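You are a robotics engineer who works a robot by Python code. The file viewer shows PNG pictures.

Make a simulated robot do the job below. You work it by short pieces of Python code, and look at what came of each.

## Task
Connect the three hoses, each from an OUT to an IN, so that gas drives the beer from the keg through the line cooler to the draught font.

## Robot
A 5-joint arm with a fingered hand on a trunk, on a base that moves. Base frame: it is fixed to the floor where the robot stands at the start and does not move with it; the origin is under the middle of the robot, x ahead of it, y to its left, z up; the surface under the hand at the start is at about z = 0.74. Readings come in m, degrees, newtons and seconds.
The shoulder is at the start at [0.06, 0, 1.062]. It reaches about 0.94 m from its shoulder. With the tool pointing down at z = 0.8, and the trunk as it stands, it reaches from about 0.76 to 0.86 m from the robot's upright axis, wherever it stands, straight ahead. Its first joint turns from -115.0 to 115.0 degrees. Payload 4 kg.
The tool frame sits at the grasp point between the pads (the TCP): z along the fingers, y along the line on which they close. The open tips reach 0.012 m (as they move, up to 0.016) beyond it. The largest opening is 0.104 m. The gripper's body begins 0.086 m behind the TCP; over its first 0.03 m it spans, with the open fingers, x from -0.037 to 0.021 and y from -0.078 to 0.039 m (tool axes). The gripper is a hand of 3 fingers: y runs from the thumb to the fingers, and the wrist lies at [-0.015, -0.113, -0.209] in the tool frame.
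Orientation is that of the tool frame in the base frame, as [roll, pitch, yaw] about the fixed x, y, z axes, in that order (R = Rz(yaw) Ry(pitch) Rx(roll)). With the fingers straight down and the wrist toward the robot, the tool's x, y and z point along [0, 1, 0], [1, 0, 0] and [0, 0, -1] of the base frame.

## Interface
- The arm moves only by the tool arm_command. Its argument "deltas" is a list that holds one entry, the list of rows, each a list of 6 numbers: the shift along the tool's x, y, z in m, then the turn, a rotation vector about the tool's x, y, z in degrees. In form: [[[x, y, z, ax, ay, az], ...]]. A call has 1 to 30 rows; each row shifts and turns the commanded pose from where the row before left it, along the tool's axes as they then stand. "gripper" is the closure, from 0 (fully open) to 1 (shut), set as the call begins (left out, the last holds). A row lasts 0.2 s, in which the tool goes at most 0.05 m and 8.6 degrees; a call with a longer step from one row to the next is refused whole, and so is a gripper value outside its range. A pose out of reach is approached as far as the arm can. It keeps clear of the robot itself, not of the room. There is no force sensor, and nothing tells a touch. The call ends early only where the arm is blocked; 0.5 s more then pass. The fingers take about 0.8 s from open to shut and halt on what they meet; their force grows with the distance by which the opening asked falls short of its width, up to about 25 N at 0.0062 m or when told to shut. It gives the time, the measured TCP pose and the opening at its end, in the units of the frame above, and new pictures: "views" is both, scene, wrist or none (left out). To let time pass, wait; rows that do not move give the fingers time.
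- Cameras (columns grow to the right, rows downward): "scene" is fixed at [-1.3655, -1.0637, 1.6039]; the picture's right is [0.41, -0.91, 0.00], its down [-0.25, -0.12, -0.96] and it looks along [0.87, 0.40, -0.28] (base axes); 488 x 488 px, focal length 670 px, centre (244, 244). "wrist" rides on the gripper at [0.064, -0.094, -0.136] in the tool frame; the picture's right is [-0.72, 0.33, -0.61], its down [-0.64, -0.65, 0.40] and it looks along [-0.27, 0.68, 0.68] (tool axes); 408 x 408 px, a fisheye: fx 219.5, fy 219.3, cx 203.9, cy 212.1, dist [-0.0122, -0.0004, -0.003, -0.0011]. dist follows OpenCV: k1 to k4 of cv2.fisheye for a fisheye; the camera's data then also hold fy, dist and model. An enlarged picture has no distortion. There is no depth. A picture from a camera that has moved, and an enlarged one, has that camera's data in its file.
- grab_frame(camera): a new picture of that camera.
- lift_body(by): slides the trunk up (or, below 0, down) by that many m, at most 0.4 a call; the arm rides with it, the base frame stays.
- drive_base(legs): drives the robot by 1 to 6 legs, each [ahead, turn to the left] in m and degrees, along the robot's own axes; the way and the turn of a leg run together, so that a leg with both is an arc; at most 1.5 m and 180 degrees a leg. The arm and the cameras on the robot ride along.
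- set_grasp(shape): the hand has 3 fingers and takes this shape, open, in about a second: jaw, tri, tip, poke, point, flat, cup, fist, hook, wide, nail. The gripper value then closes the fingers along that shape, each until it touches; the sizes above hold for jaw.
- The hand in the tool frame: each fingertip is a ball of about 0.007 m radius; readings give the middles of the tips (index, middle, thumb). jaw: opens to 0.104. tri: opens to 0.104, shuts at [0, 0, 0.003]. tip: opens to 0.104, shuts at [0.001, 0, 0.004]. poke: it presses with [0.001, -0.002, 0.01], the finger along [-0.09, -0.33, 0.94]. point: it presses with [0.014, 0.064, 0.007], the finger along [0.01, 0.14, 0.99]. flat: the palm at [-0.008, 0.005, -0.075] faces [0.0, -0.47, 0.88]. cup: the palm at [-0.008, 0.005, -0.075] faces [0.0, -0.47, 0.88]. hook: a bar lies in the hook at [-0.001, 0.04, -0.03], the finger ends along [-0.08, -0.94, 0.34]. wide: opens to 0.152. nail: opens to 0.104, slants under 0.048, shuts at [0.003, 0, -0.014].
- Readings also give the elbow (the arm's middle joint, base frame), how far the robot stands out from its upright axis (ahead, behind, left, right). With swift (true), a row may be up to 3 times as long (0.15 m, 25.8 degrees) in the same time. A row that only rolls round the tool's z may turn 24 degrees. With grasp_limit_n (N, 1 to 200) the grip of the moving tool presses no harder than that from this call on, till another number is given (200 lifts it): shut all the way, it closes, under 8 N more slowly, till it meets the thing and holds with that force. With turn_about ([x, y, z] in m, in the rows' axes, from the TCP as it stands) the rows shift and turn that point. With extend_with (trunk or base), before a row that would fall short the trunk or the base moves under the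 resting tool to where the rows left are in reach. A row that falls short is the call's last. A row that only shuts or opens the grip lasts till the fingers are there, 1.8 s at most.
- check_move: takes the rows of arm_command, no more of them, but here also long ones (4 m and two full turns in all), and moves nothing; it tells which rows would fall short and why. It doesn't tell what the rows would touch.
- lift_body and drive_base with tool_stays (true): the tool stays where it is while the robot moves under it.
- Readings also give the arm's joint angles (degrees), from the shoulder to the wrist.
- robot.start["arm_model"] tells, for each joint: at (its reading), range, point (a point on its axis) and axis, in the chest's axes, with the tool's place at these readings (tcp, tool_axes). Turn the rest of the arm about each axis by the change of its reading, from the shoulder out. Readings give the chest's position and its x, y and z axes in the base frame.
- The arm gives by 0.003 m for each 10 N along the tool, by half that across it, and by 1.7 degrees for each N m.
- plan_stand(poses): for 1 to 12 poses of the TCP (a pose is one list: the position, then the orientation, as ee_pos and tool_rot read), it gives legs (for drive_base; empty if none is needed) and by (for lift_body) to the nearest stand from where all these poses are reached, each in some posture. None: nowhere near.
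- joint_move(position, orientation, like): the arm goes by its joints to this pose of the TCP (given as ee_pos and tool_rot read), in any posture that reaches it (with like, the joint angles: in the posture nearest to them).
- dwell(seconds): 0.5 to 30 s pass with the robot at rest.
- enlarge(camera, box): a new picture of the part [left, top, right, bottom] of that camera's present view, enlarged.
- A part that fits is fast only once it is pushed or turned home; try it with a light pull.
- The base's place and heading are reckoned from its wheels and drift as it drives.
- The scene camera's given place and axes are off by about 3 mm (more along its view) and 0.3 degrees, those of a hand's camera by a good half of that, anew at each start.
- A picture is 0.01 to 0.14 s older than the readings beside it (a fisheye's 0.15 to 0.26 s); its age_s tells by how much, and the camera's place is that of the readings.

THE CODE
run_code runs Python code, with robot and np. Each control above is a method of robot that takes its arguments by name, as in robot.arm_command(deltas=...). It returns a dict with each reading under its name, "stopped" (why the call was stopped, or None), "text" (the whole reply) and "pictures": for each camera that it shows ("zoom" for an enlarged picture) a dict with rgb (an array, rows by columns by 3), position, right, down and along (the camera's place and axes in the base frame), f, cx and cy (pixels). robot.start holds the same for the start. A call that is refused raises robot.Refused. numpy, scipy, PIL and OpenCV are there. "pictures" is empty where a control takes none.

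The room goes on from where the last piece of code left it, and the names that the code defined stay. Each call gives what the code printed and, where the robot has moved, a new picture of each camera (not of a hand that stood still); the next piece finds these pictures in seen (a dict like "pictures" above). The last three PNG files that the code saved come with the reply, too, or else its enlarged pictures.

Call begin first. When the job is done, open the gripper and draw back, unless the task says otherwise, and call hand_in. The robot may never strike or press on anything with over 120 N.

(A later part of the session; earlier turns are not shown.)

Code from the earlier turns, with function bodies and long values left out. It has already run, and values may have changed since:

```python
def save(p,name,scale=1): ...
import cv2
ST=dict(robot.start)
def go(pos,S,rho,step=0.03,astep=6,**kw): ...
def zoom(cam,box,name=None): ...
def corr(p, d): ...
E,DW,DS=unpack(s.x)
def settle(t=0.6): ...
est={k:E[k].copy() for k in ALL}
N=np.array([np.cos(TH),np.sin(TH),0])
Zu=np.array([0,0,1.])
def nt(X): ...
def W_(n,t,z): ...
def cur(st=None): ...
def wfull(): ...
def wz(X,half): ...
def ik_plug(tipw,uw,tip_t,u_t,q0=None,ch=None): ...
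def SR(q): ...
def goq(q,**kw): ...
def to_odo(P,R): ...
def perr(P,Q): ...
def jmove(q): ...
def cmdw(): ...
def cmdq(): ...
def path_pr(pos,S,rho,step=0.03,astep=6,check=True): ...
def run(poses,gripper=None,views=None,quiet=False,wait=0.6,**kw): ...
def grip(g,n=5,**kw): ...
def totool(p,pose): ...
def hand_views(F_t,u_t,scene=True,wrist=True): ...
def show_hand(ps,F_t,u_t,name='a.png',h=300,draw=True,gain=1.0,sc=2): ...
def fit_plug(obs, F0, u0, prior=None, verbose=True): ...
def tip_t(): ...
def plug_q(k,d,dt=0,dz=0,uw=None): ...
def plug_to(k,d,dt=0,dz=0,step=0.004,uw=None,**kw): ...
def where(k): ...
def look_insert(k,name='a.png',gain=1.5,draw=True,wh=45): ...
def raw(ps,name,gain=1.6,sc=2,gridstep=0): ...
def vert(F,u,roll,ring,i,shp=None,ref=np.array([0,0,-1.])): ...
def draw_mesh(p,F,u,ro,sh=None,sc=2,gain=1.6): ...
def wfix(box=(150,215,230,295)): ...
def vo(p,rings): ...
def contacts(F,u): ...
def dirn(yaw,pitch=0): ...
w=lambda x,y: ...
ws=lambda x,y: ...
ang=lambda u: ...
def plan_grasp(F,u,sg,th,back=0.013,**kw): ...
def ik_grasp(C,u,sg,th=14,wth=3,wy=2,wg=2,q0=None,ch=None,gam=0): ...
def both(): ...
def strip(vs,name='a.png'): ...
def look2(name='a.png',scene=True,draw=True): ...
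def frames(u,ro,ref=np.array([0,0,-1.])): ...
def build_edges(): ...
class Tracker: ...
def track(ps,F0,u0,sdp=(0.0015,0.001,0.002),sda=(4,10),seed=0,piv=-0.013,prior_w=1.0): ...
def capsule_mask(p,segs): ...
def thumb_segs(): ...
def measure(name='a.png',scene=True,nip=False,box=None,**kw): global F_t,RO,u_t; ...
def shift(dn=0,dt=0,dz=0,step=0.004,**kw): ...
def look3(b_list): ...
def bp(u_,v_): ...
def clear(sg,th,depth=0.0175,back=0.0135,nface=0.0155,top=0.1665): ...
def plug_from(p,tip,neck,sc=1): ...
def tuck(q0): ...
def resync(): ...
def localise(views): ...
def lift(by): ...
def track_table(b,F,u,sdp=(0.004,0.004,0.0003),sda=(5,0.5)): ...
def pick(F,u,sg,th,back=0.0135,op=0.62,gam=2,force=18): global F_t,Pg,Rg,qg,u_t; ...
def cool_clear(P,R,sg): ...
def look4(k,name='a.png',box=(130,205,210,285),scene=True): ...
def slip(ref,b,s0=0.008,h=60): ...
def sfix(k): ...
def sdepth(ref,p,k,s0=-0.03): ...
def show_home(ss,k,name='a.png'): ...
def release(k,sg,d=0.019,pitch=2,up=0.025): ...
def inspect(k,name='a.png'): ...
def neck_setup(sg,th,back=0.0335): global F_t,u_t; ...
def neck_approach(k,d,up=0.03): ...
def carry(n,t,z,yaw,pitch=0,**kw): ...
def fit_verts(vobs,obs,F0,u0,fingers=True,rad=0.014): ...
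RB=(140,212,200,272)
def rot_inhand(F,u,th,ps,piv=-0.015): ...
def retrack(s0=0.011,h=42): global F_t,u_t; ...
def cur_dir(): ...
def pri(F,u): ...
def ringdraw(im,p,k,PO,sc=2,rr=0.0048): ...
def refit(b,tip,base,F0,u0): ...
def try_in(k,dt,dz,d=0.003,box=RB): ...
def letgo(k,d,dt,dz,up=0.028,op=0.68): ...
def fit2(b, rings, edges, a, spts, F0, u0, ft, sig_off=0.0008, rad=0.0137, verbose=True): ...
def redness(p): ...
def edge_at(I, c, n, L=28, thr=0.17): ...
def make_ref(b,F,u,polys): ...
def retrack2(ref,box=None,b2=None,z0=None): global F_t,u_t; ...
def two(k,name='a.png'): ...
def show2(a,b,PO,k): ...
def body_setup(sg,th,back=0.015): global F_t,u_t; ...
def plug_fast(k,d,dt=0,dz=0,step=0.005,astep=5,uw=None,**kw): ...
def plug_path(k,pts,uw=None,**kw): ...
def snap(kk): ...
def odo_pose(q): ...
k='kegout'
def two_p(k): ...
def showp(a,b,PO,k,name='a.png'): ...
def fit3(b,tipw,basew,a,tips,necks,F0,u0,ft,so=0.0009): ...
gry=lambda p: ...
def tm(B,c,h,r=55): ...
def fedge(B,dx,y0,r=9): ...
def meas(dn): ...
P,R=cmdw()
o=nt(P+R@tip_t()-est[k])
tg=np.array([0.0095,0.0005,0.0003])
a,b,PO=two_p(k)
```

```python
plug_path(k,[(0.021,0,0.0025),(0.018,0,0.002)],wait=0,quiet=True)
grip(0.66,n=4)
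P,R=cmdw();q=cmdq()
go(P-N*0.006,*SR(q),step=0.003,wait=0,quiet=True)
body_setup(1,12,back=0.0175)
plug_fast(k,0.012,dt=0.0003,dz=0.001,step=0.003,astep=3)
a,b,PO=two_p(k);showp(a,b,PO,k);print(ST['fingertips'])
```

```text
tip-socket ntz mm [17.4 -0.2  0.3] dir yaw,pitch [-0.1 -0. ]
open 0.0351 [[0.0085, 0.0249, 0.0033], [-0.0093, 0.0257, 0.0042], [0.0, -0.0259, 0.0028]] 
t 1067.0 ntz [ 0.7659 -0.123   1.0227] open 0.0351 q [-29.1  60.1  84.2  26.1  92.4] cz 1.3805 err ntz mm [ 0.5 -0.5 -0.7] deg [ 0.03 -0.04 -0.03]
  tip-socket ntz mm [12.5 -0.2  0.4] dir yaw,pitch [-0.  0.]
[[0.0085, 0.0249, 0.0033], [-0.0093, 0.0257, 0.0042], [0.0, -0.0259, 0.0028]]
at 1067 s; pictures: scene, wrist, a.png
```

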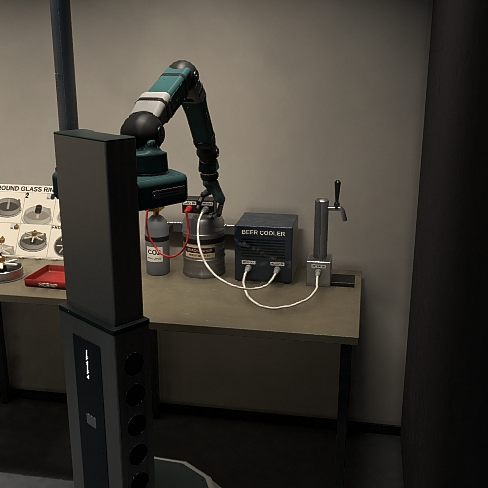

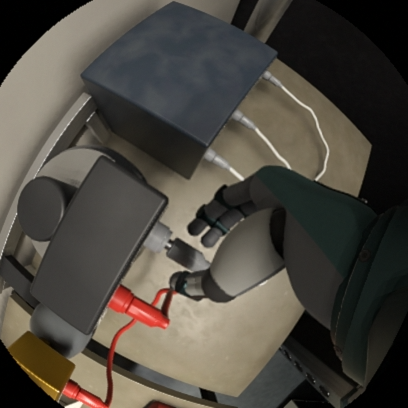

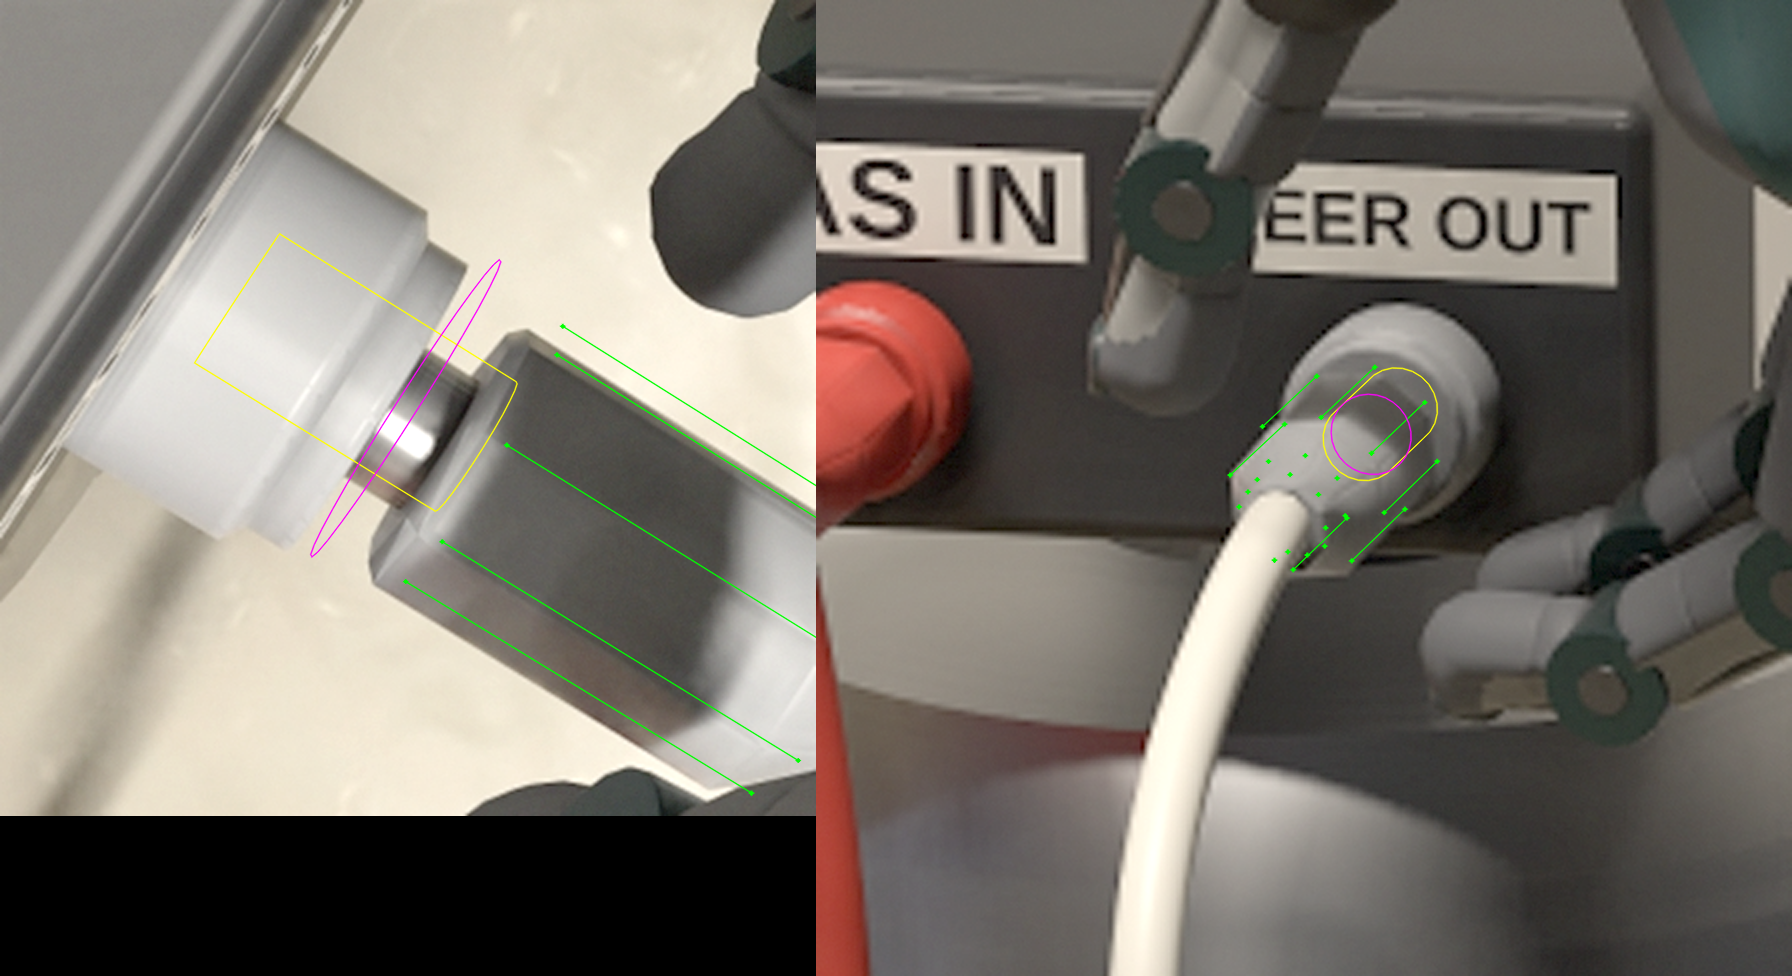

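```python
plug_path(k,[(0.0138,0.0008,0.001)],wait=0,quiet=True)
grip(1.0,n=6,grasp_limit_n=8);grip(1.0,n=3,grasp_limit_n=18)
a,b,PO=two_p(k);showp(a,b,PO,k,'b.png')
plug_path(k,[(d,0.0008,0.0015) for d in (0.016,0.018,0.020,0.022,0.024,0.026)])
a,b,PO=two_p(k);showp(a,b,PO,k);print(ST['fingertips'])
```

```text
tip-socket ntz mm [15.1  0.3  0.2] dir yaw,pitch [-0. -0.]
open 0.0162 [[0.0098, 0.0135, 0.0022], [-0.0093, 0.0127, 0.0038], [0.0002, -0.0159, 0.0017]] 
open 0.0134 [[0.0075, 0.0117, 0.0029], [-0.01, 0.0122, 0.0046], [0.0, -0.0153, 0.0014]] 
t 1073.9 ntz [ 0.7743 -0.1213  1.0235] open 0.0124 q [-29.2  61.6  81.1  28.3  92.5] cz 1.3813 err ntz mm [-6.8 -1.1 -1.3] deg [0.08 0.48 0.06]
  tip-socket ntz mm [19.2 -0.2 -0.1] dir yaw,pitch [ 0.1 -0.5]
[[0.0076, 0.0113, 0.0041], [-0.01, 0.0122, 0.0046], [-0.0036, -0.0151, 0.002]]
at 1074 s; pictures: scene, wrist, b.png, a.png
```

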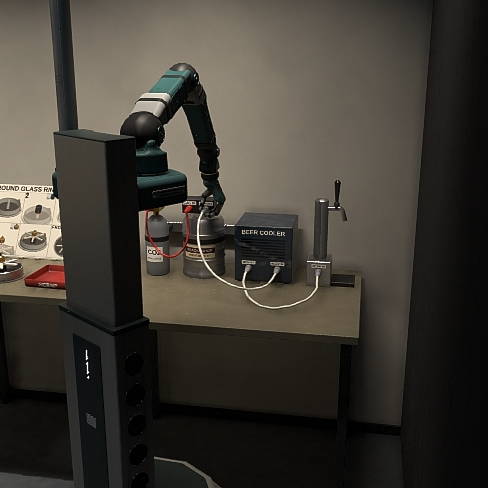

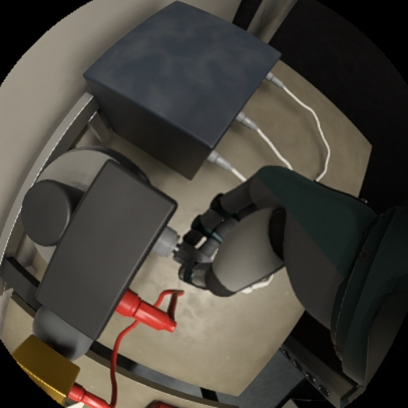

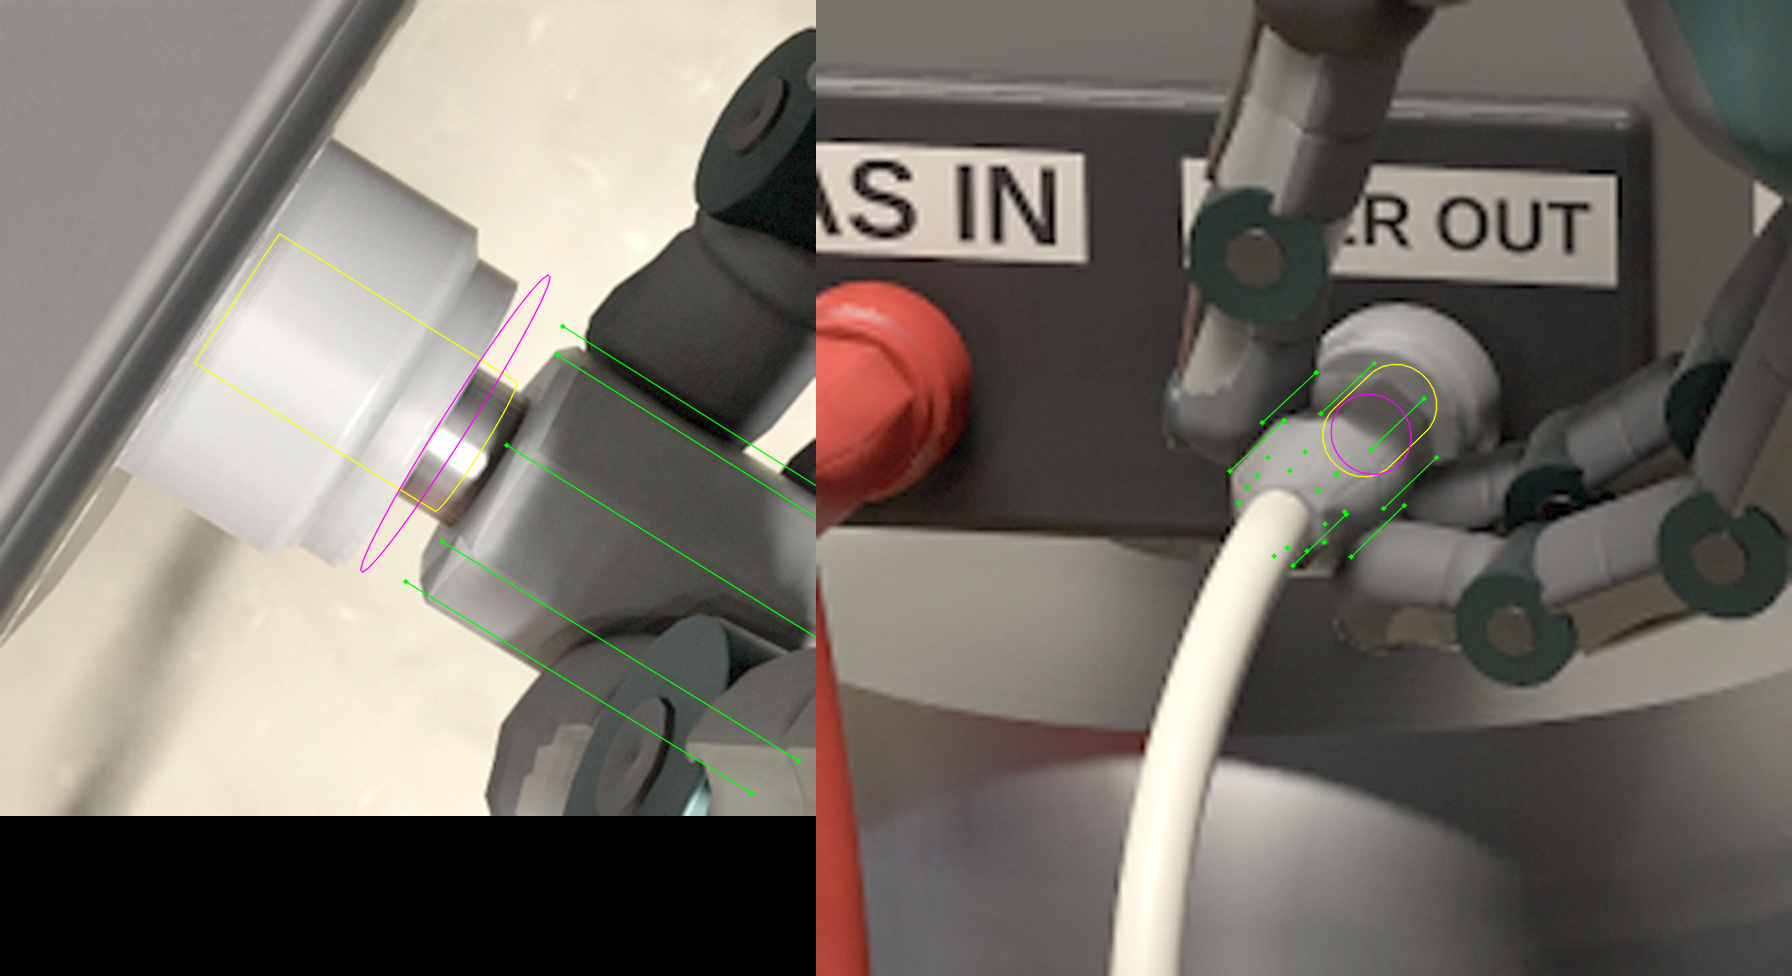

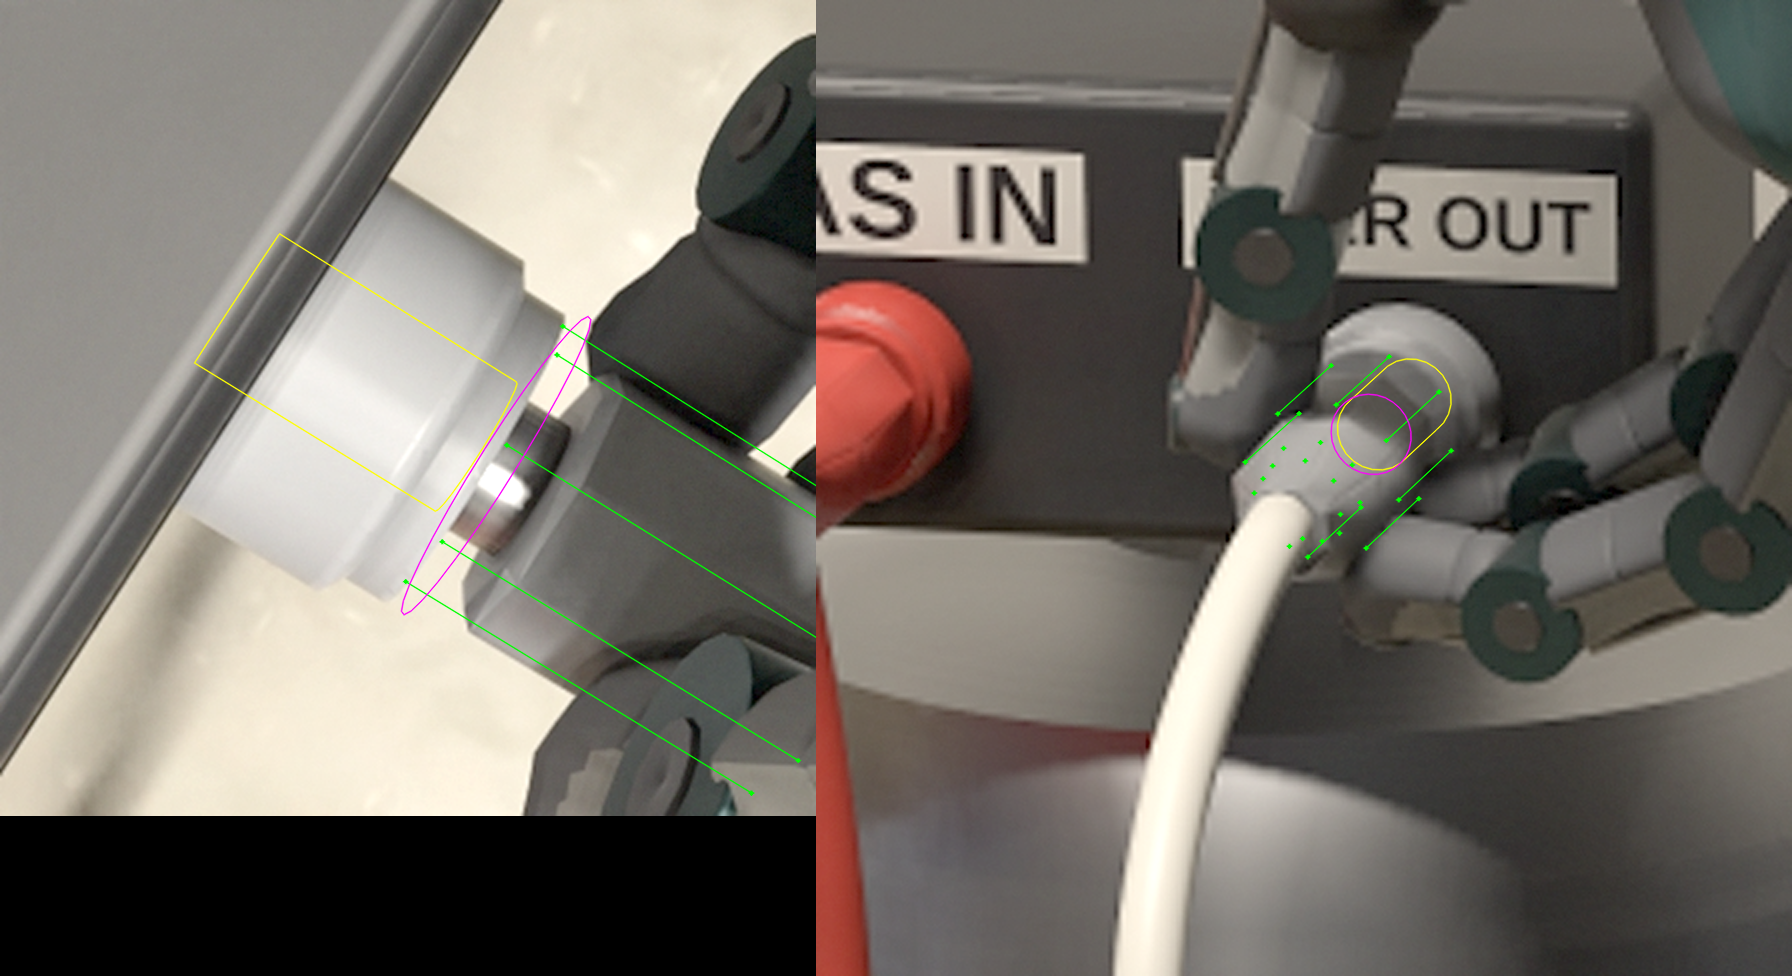

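```python
plug_path(k,[(0.022,0.0008,0.001),(0.018,0.0008,0.001)],wait=0,quiet=True)
grip(0.68,n=4)
plug_path(k,[(0.014,0.0008,0.001),(0.0105,0.0008,0.001)])
grip(1.0,n=6,grasp_limit_n=8);grip(1.0,n=3,grasp_limit_n=20)
a,b,PO=two_p(k);showp(a,b,PO,k,'b.png')
plug_path(k,[(d,0.0008,0.0015) for d in (0.013,0.015,0.017,0.019,0.021,0.023)])
a,b,PO=two_p(k);showp(a,b,PO,k);print(ST['fingertips'])
```

```text
tip-socket ntz mm [17.5  0.8  0.9] dir yaw,pitch [0.1 0. ]
open 0.0337 [[0.0093, 0.0233, 0.0049], [-0.0091, 0.0238, 0.0043], [0.0002, -0.0255, 0.003]] 
t 1078.4 ntz [ 0.7644 -0.1208  1.0223] open 0.0337 q [-29.1  59.9  84.7  25.9  92.5] cz 1.3818 err ntz mm [ 0.2  0.3 -0.2] deg [ 0.03  0.04 -0.01]
  tip-socket ntz mm [10.7  1.1  0.8] dir yaw,pitch [-0. -0.]
open 0.0126 [[0.0086, 0.0135, 0.0046], [-0.0092, 0.0113, 0.0039], [0.0002, -0.0151, 0.0028]] 
open 0.0106 [[0.0079, 0.0116, 0.0038], [-0.0098, 0.0106, 0.0032], [-0.0003, -0.0144, 0.0031]] 
t 1084.2 ntz [ 0.7674 -0.1226  1.0221] open 0.0105 q [-29.   61.1  82.3  28.   92.5] cz 1.3803 err ntz mm [-9.8 -1.4 -2. ] deg [ 0.06  0.81 -0.14]
  tip-socket ntz mm [13.2 -0.7 -1. ] dir yaw,pitch [-0.1 -0.8]
[[0.0079, 0.011, 0.0032], [-0.0103, 0.0106, 0.003], [-0.0032, -0.0146, 0.0028]]
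at 1084 s; pictures: scene, wrist, b.png, a.png
```

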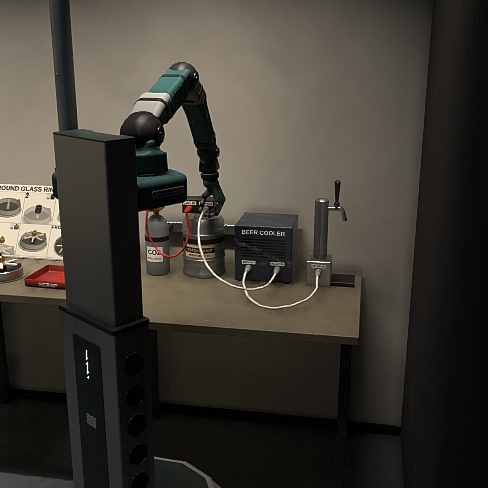

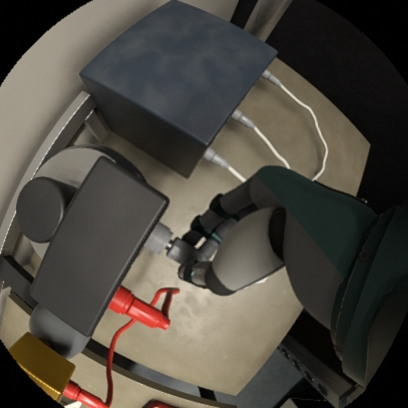

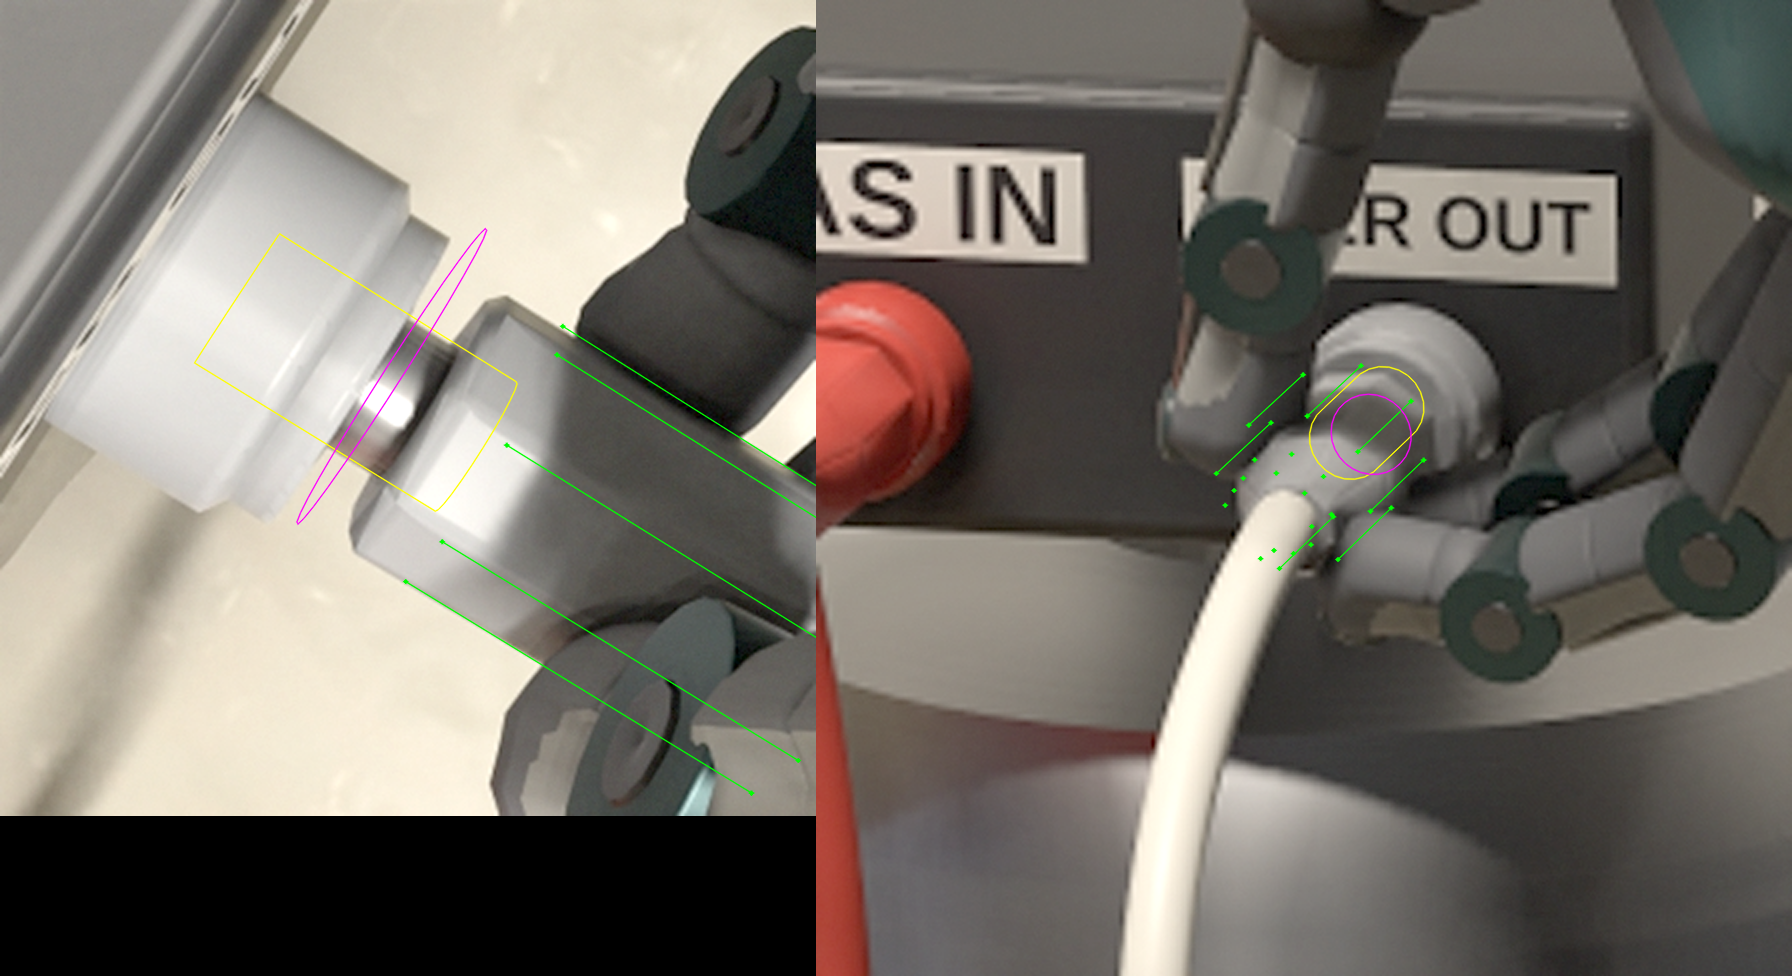

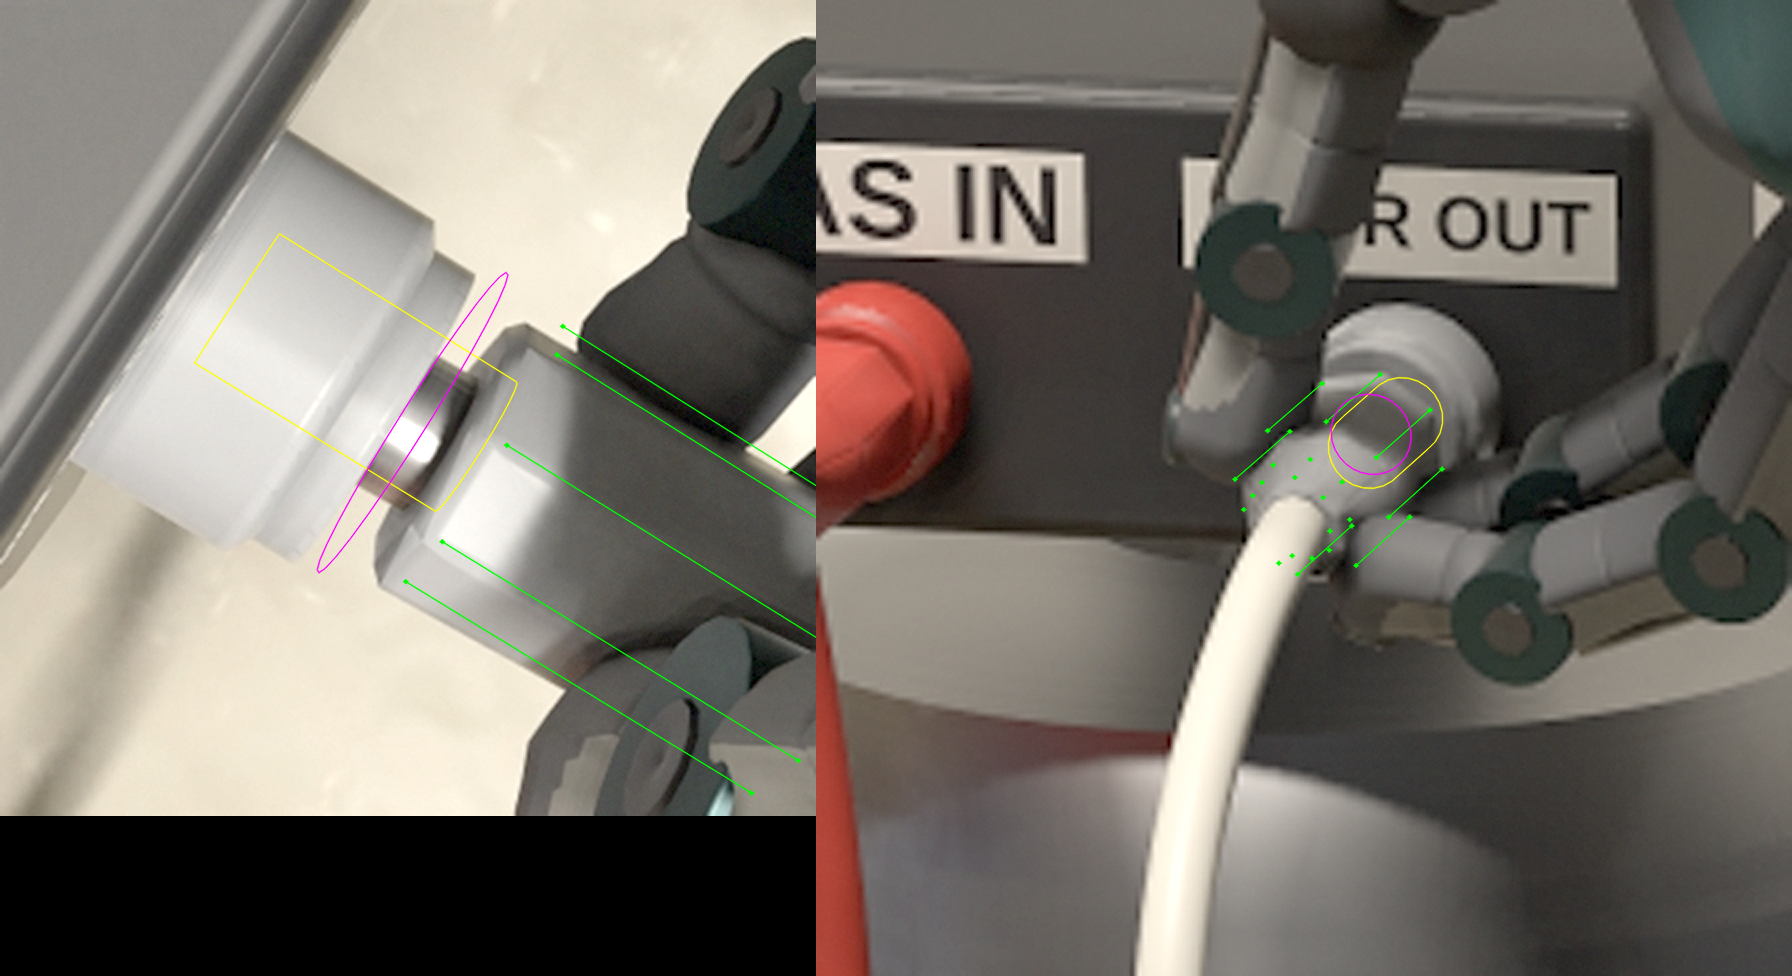

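```python
plug_path(k,[(0.022,0.0018,0.0025),(0.022,0.0028,0.0034)])
a,b,PO=two_p(k);showp(a,b,PO,k);print(ST['fingertips'])
```

```text
t 1085.7 ntz [ 0.7703 -0.1217  1.0244] open 0.0107 q [-29.2  60.9  82.3  27.9  92.7] cz 1.3818 err ntz mm [-6.1 -2.6 -1.8] deg [ 0.07  0.61 -0.12]
  tip-socket ntz mm [15.9  0.2  1.2] dir yaw,pitch [-0.1 -0.6]
[[0.0082, 0.012, 0.0038], [-0.0091, 0.01, 0.0026], [-0.0009, -0.0136, 0.0031]]
at 1086 s; pictures: scene, wrist, a.png
```

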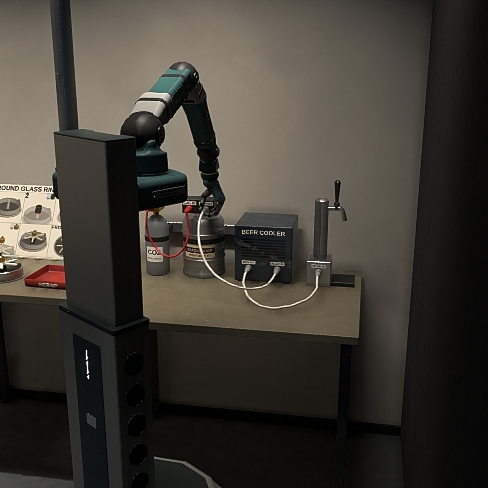

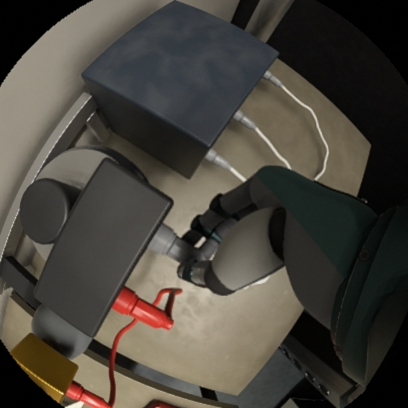

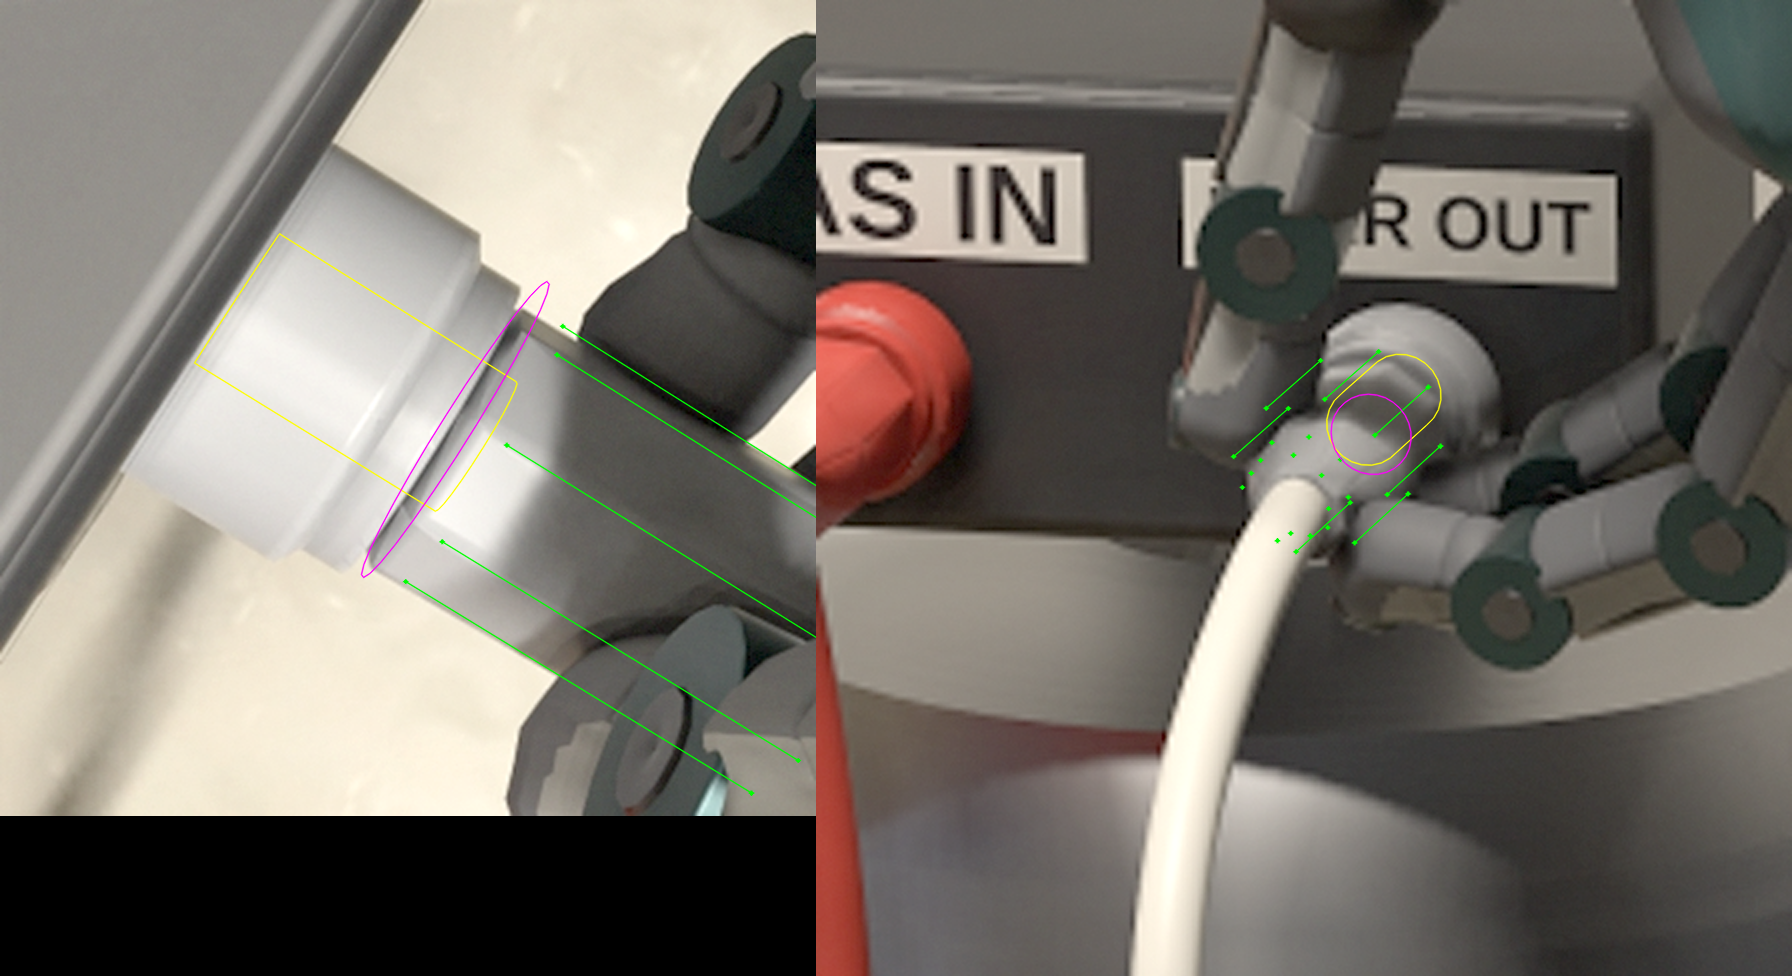

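```python
plug_path(k,[(0.024,0.003,0.0034)]);c1=wfix(RB)
plug_path(k,[(0.020,0.002,0.0025),(0.016,0.001,0.0015),(0.012,0.0005,0.0005),(0.009,0.0003,0.0003)]);c2=wfix(RB)
plug_path(k,[(0.013,0.001,0.001),(0.017,0.002,0.002),(0.021,0.0026,0.003)]);c3=wfix(RB)
plug_path(k,[(0.018,0.002,0.002),(0.015,0.001,0.001)],wait=0,quiet=True)
grip(0.68,n=4)
P,R=cmdw();q=cmdq()
go(P-R[:,2]*0.03-N*0.003,*SR(q),step=0.006,wait=0,quiet=True)
P,R=cmdw();go(P+Zu*0.03-N*0.01,*SR(q),step=0.012)
raw([c1,c2,c3],'a.png',sc=1.4)
```

```text
t 1086.6 ntz [ 0.7706 -0.1214  1.0242] open 0.0111 q [-29.2  61.1  81.9  28.2  92.8] cz 1.382 err ntz mm [-7.8 -2.1 -1.6] deg [ 0.    0.66 -0.2 ]
  tip-socket ntz mm [16.2  0.8  1.4] dir yaw,pitch [-0.2 -0.7]
t 1088.3 ntz [ 0.7678 -0.1226  1.0221] open 0.0104 q [-29.   60.   84.5  25.6  92.4] cz 1.3814 err ntz mm [ 4.3 -0.5 -0.2] deg [-0.15 -0.27 -0.06]
  tip-socket ntz mm [13.3 -0.3  0.3] dir yaw,pitch [-0.1  0.3]
t 1089.8 ntz [ 0.7706 -0.1211  1.0252] open 0.0106 q [-29.2  61.   82.1  28.1  92.7] cz 1.3813 err ntz mm [-5.4 -1.7 -1.1] deg [ 0.1   0.73 -0.15]
  tip-socket ntz mm [15.6  0.8  1.5] dir yaw,pitch [-0.1 -0.7]
  tip-socket ntz mm [15.1  0.2  1.2] dir yaw,pitch [-0.1 -0.2]
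open 0.0352 [[0.0081, 0.0232, 0.0035], [-0.0091, 0.024, 0.0032], [0.0001, -0.0232, 0.0031]] 
t 1096.2 ntz [ 0.7498 -0.1396  1.0774] open 0.0352 q [-27.2  51.3  91.3  27.8  92.5] cz 1.38 err ntz mm [-0.9 -1.  -0.4] deg [ 0.03  0.04 -0.05]
at 1096 s; pictures: scene, wrist, a.png
```

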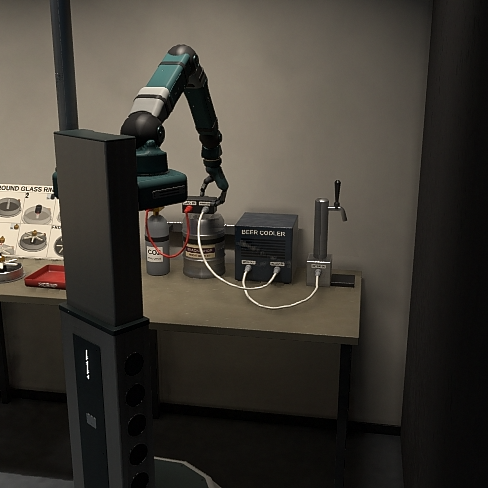

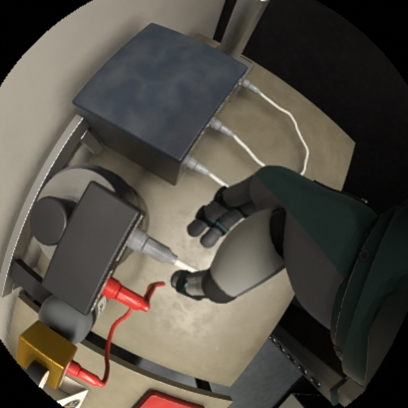

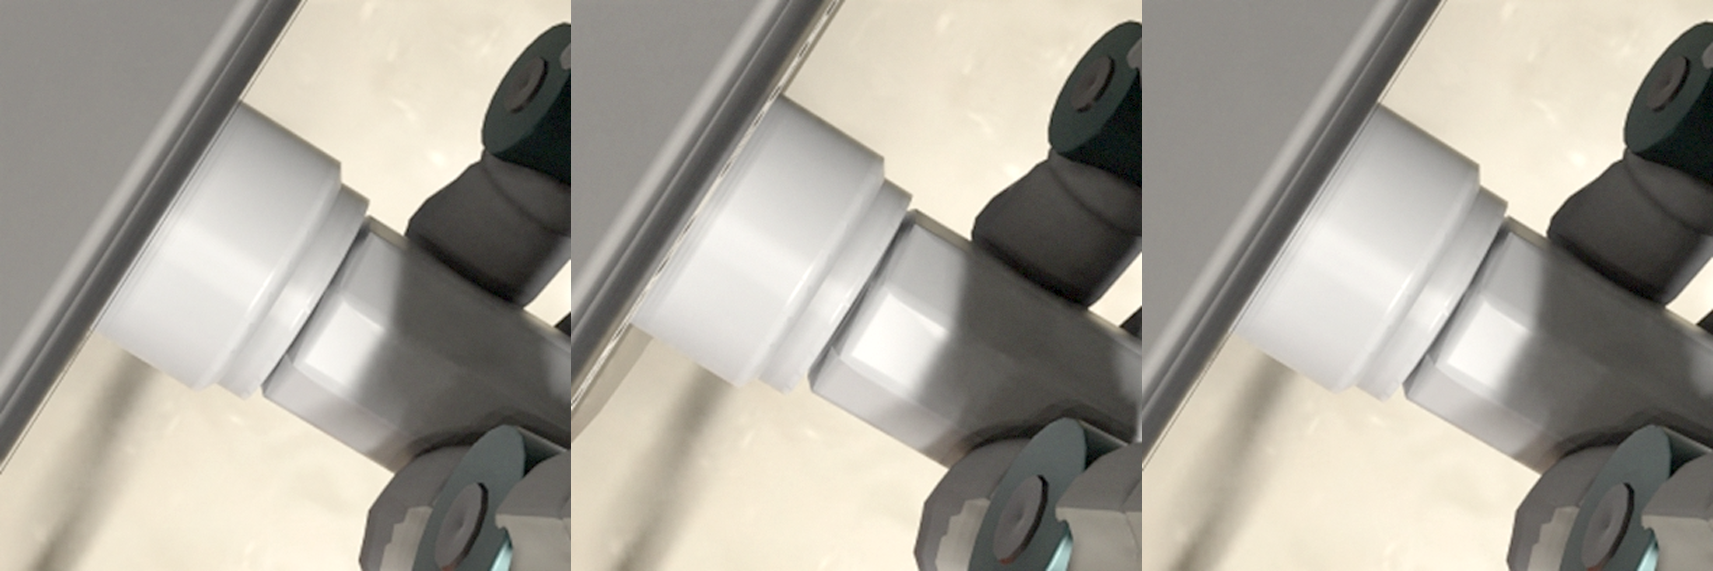

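```python
settle(10)
ps=[wz(est[kk],14) for kk in ('gasout','gasin','kegout','coolout','coolin','font')];print(nt(ps[0]['position']))
ims=[np.clip(255*np.clip(p['rgb']/np.percentile(p['rgb'],99.5),0,1)**(1/1.6),0,255).astype(np.uint8) for p in ps]
save({'rgb':cv2.resize(np.vstack([np.hstack(ims[:3]),np.hstack(ims[3:])]),None,fx=1.4,fy=1.4,interpolation=cv2.INTER_CUBIC)},'a.png')
```

```text
[ 0.7829 -0.1532  1.2533]
at 1106 s; pictures: scene, wrist, a.png
```

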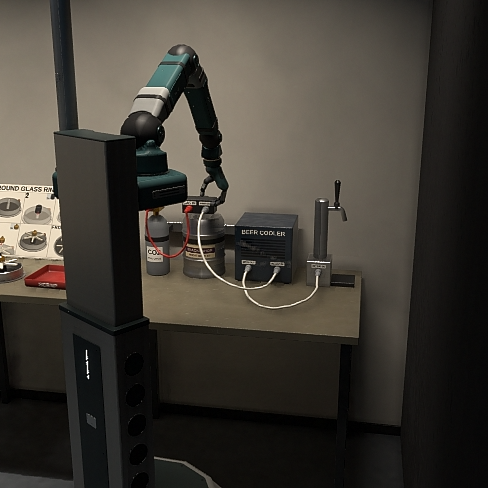

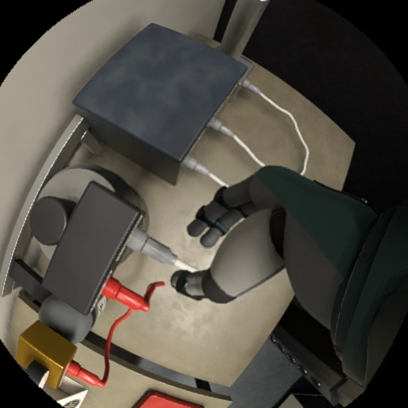

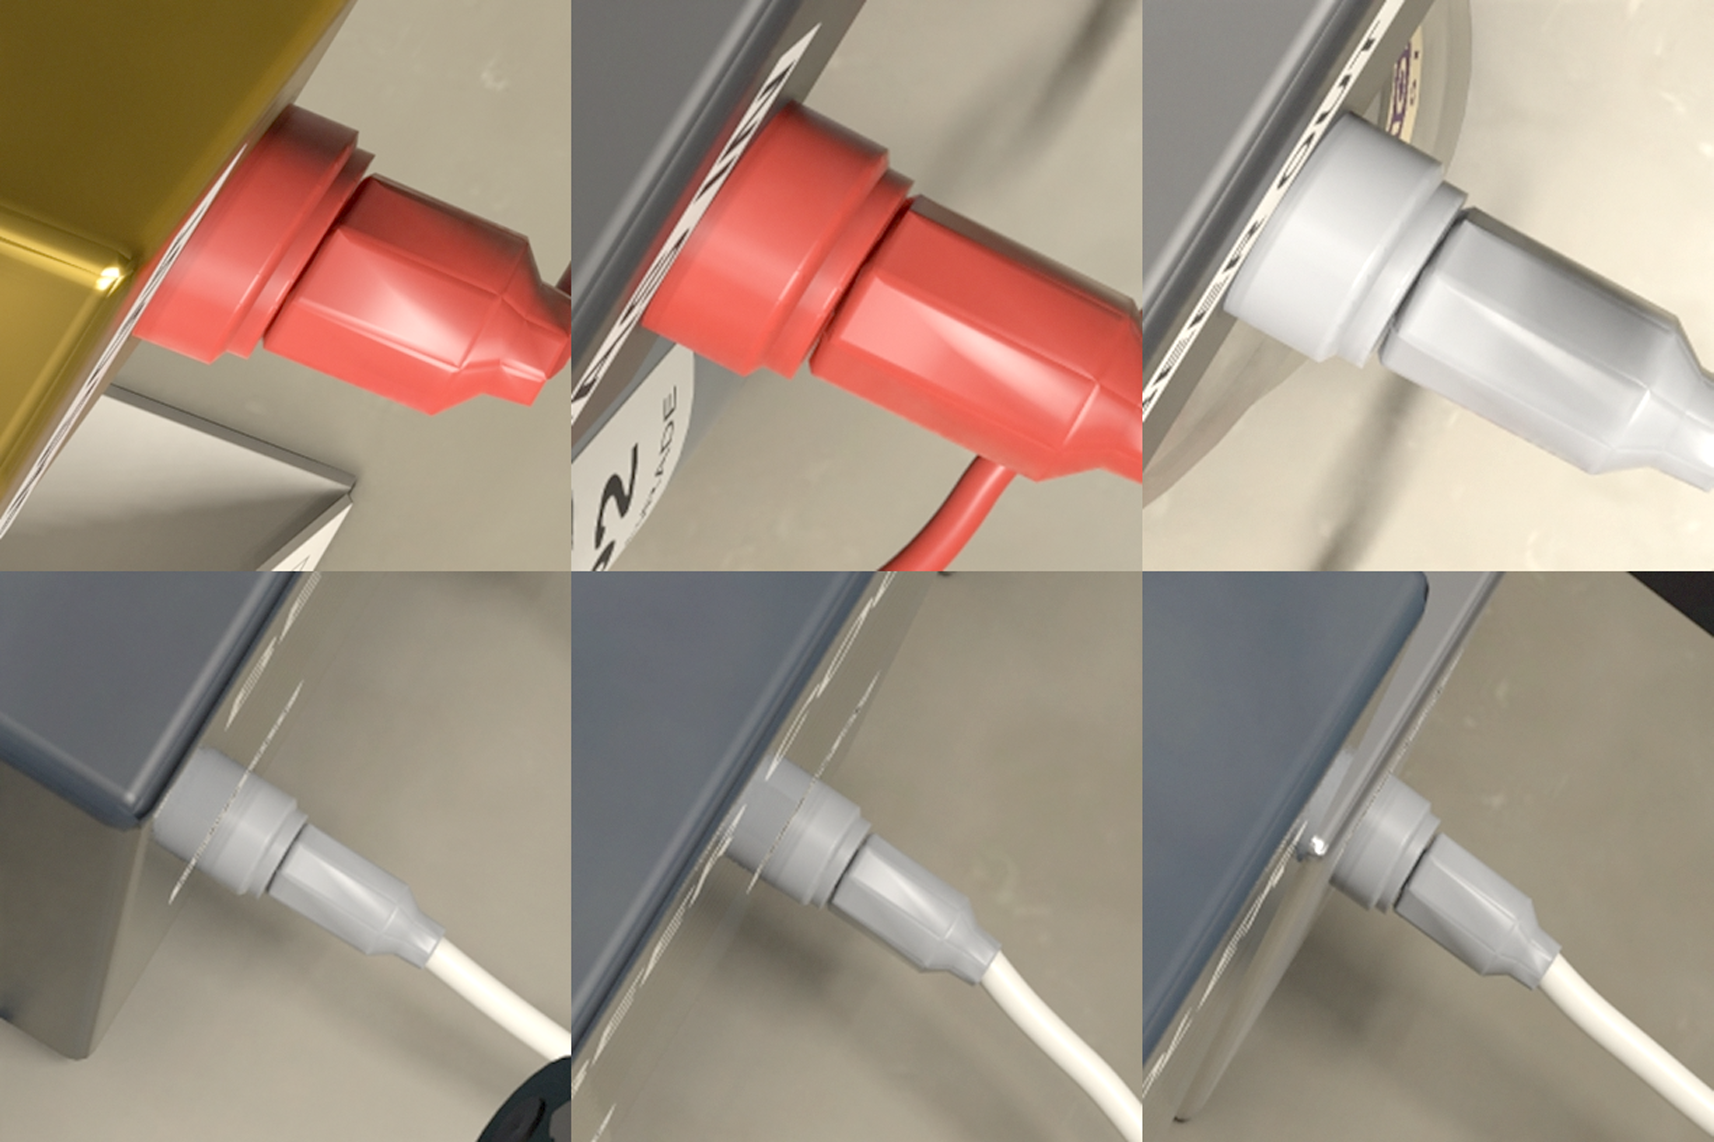

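```python
go(W_(0.60,-0.12,1.15),165,70,step=0.025,wait=0,quiet=True)
grip(0.0,n=4)
go(W_(0.55,0.05,1.25),145,10,step=0.03,astep=8)
settle(5)
s=corr(zoom('scene',(135,170,365,330)),DS);raw([s],'a.png',sc=2.6,gain=1.4);print(ST['opening'],nt(cur()[0]))
```

```text
open 0.1 [[0.008, 0.0569, 0.0033], [-0.0078, 0.0582, 0.0036], [-0.0004, -0.0589, 0.001]] 
t 1114.0 ntz [0.5513 0.0487 1.2492] open 0.1 q [-52.6   4.4 137.7   2.9   9.9] cz 1.38 err ntz mm [ 0.6 -1.3 -1.2] deg [-0.03  0.01 -0.13]
0.1 [0.5512 0.0487 1.2492]
at 1119 s; pictures: scene, wrist, a.png
```

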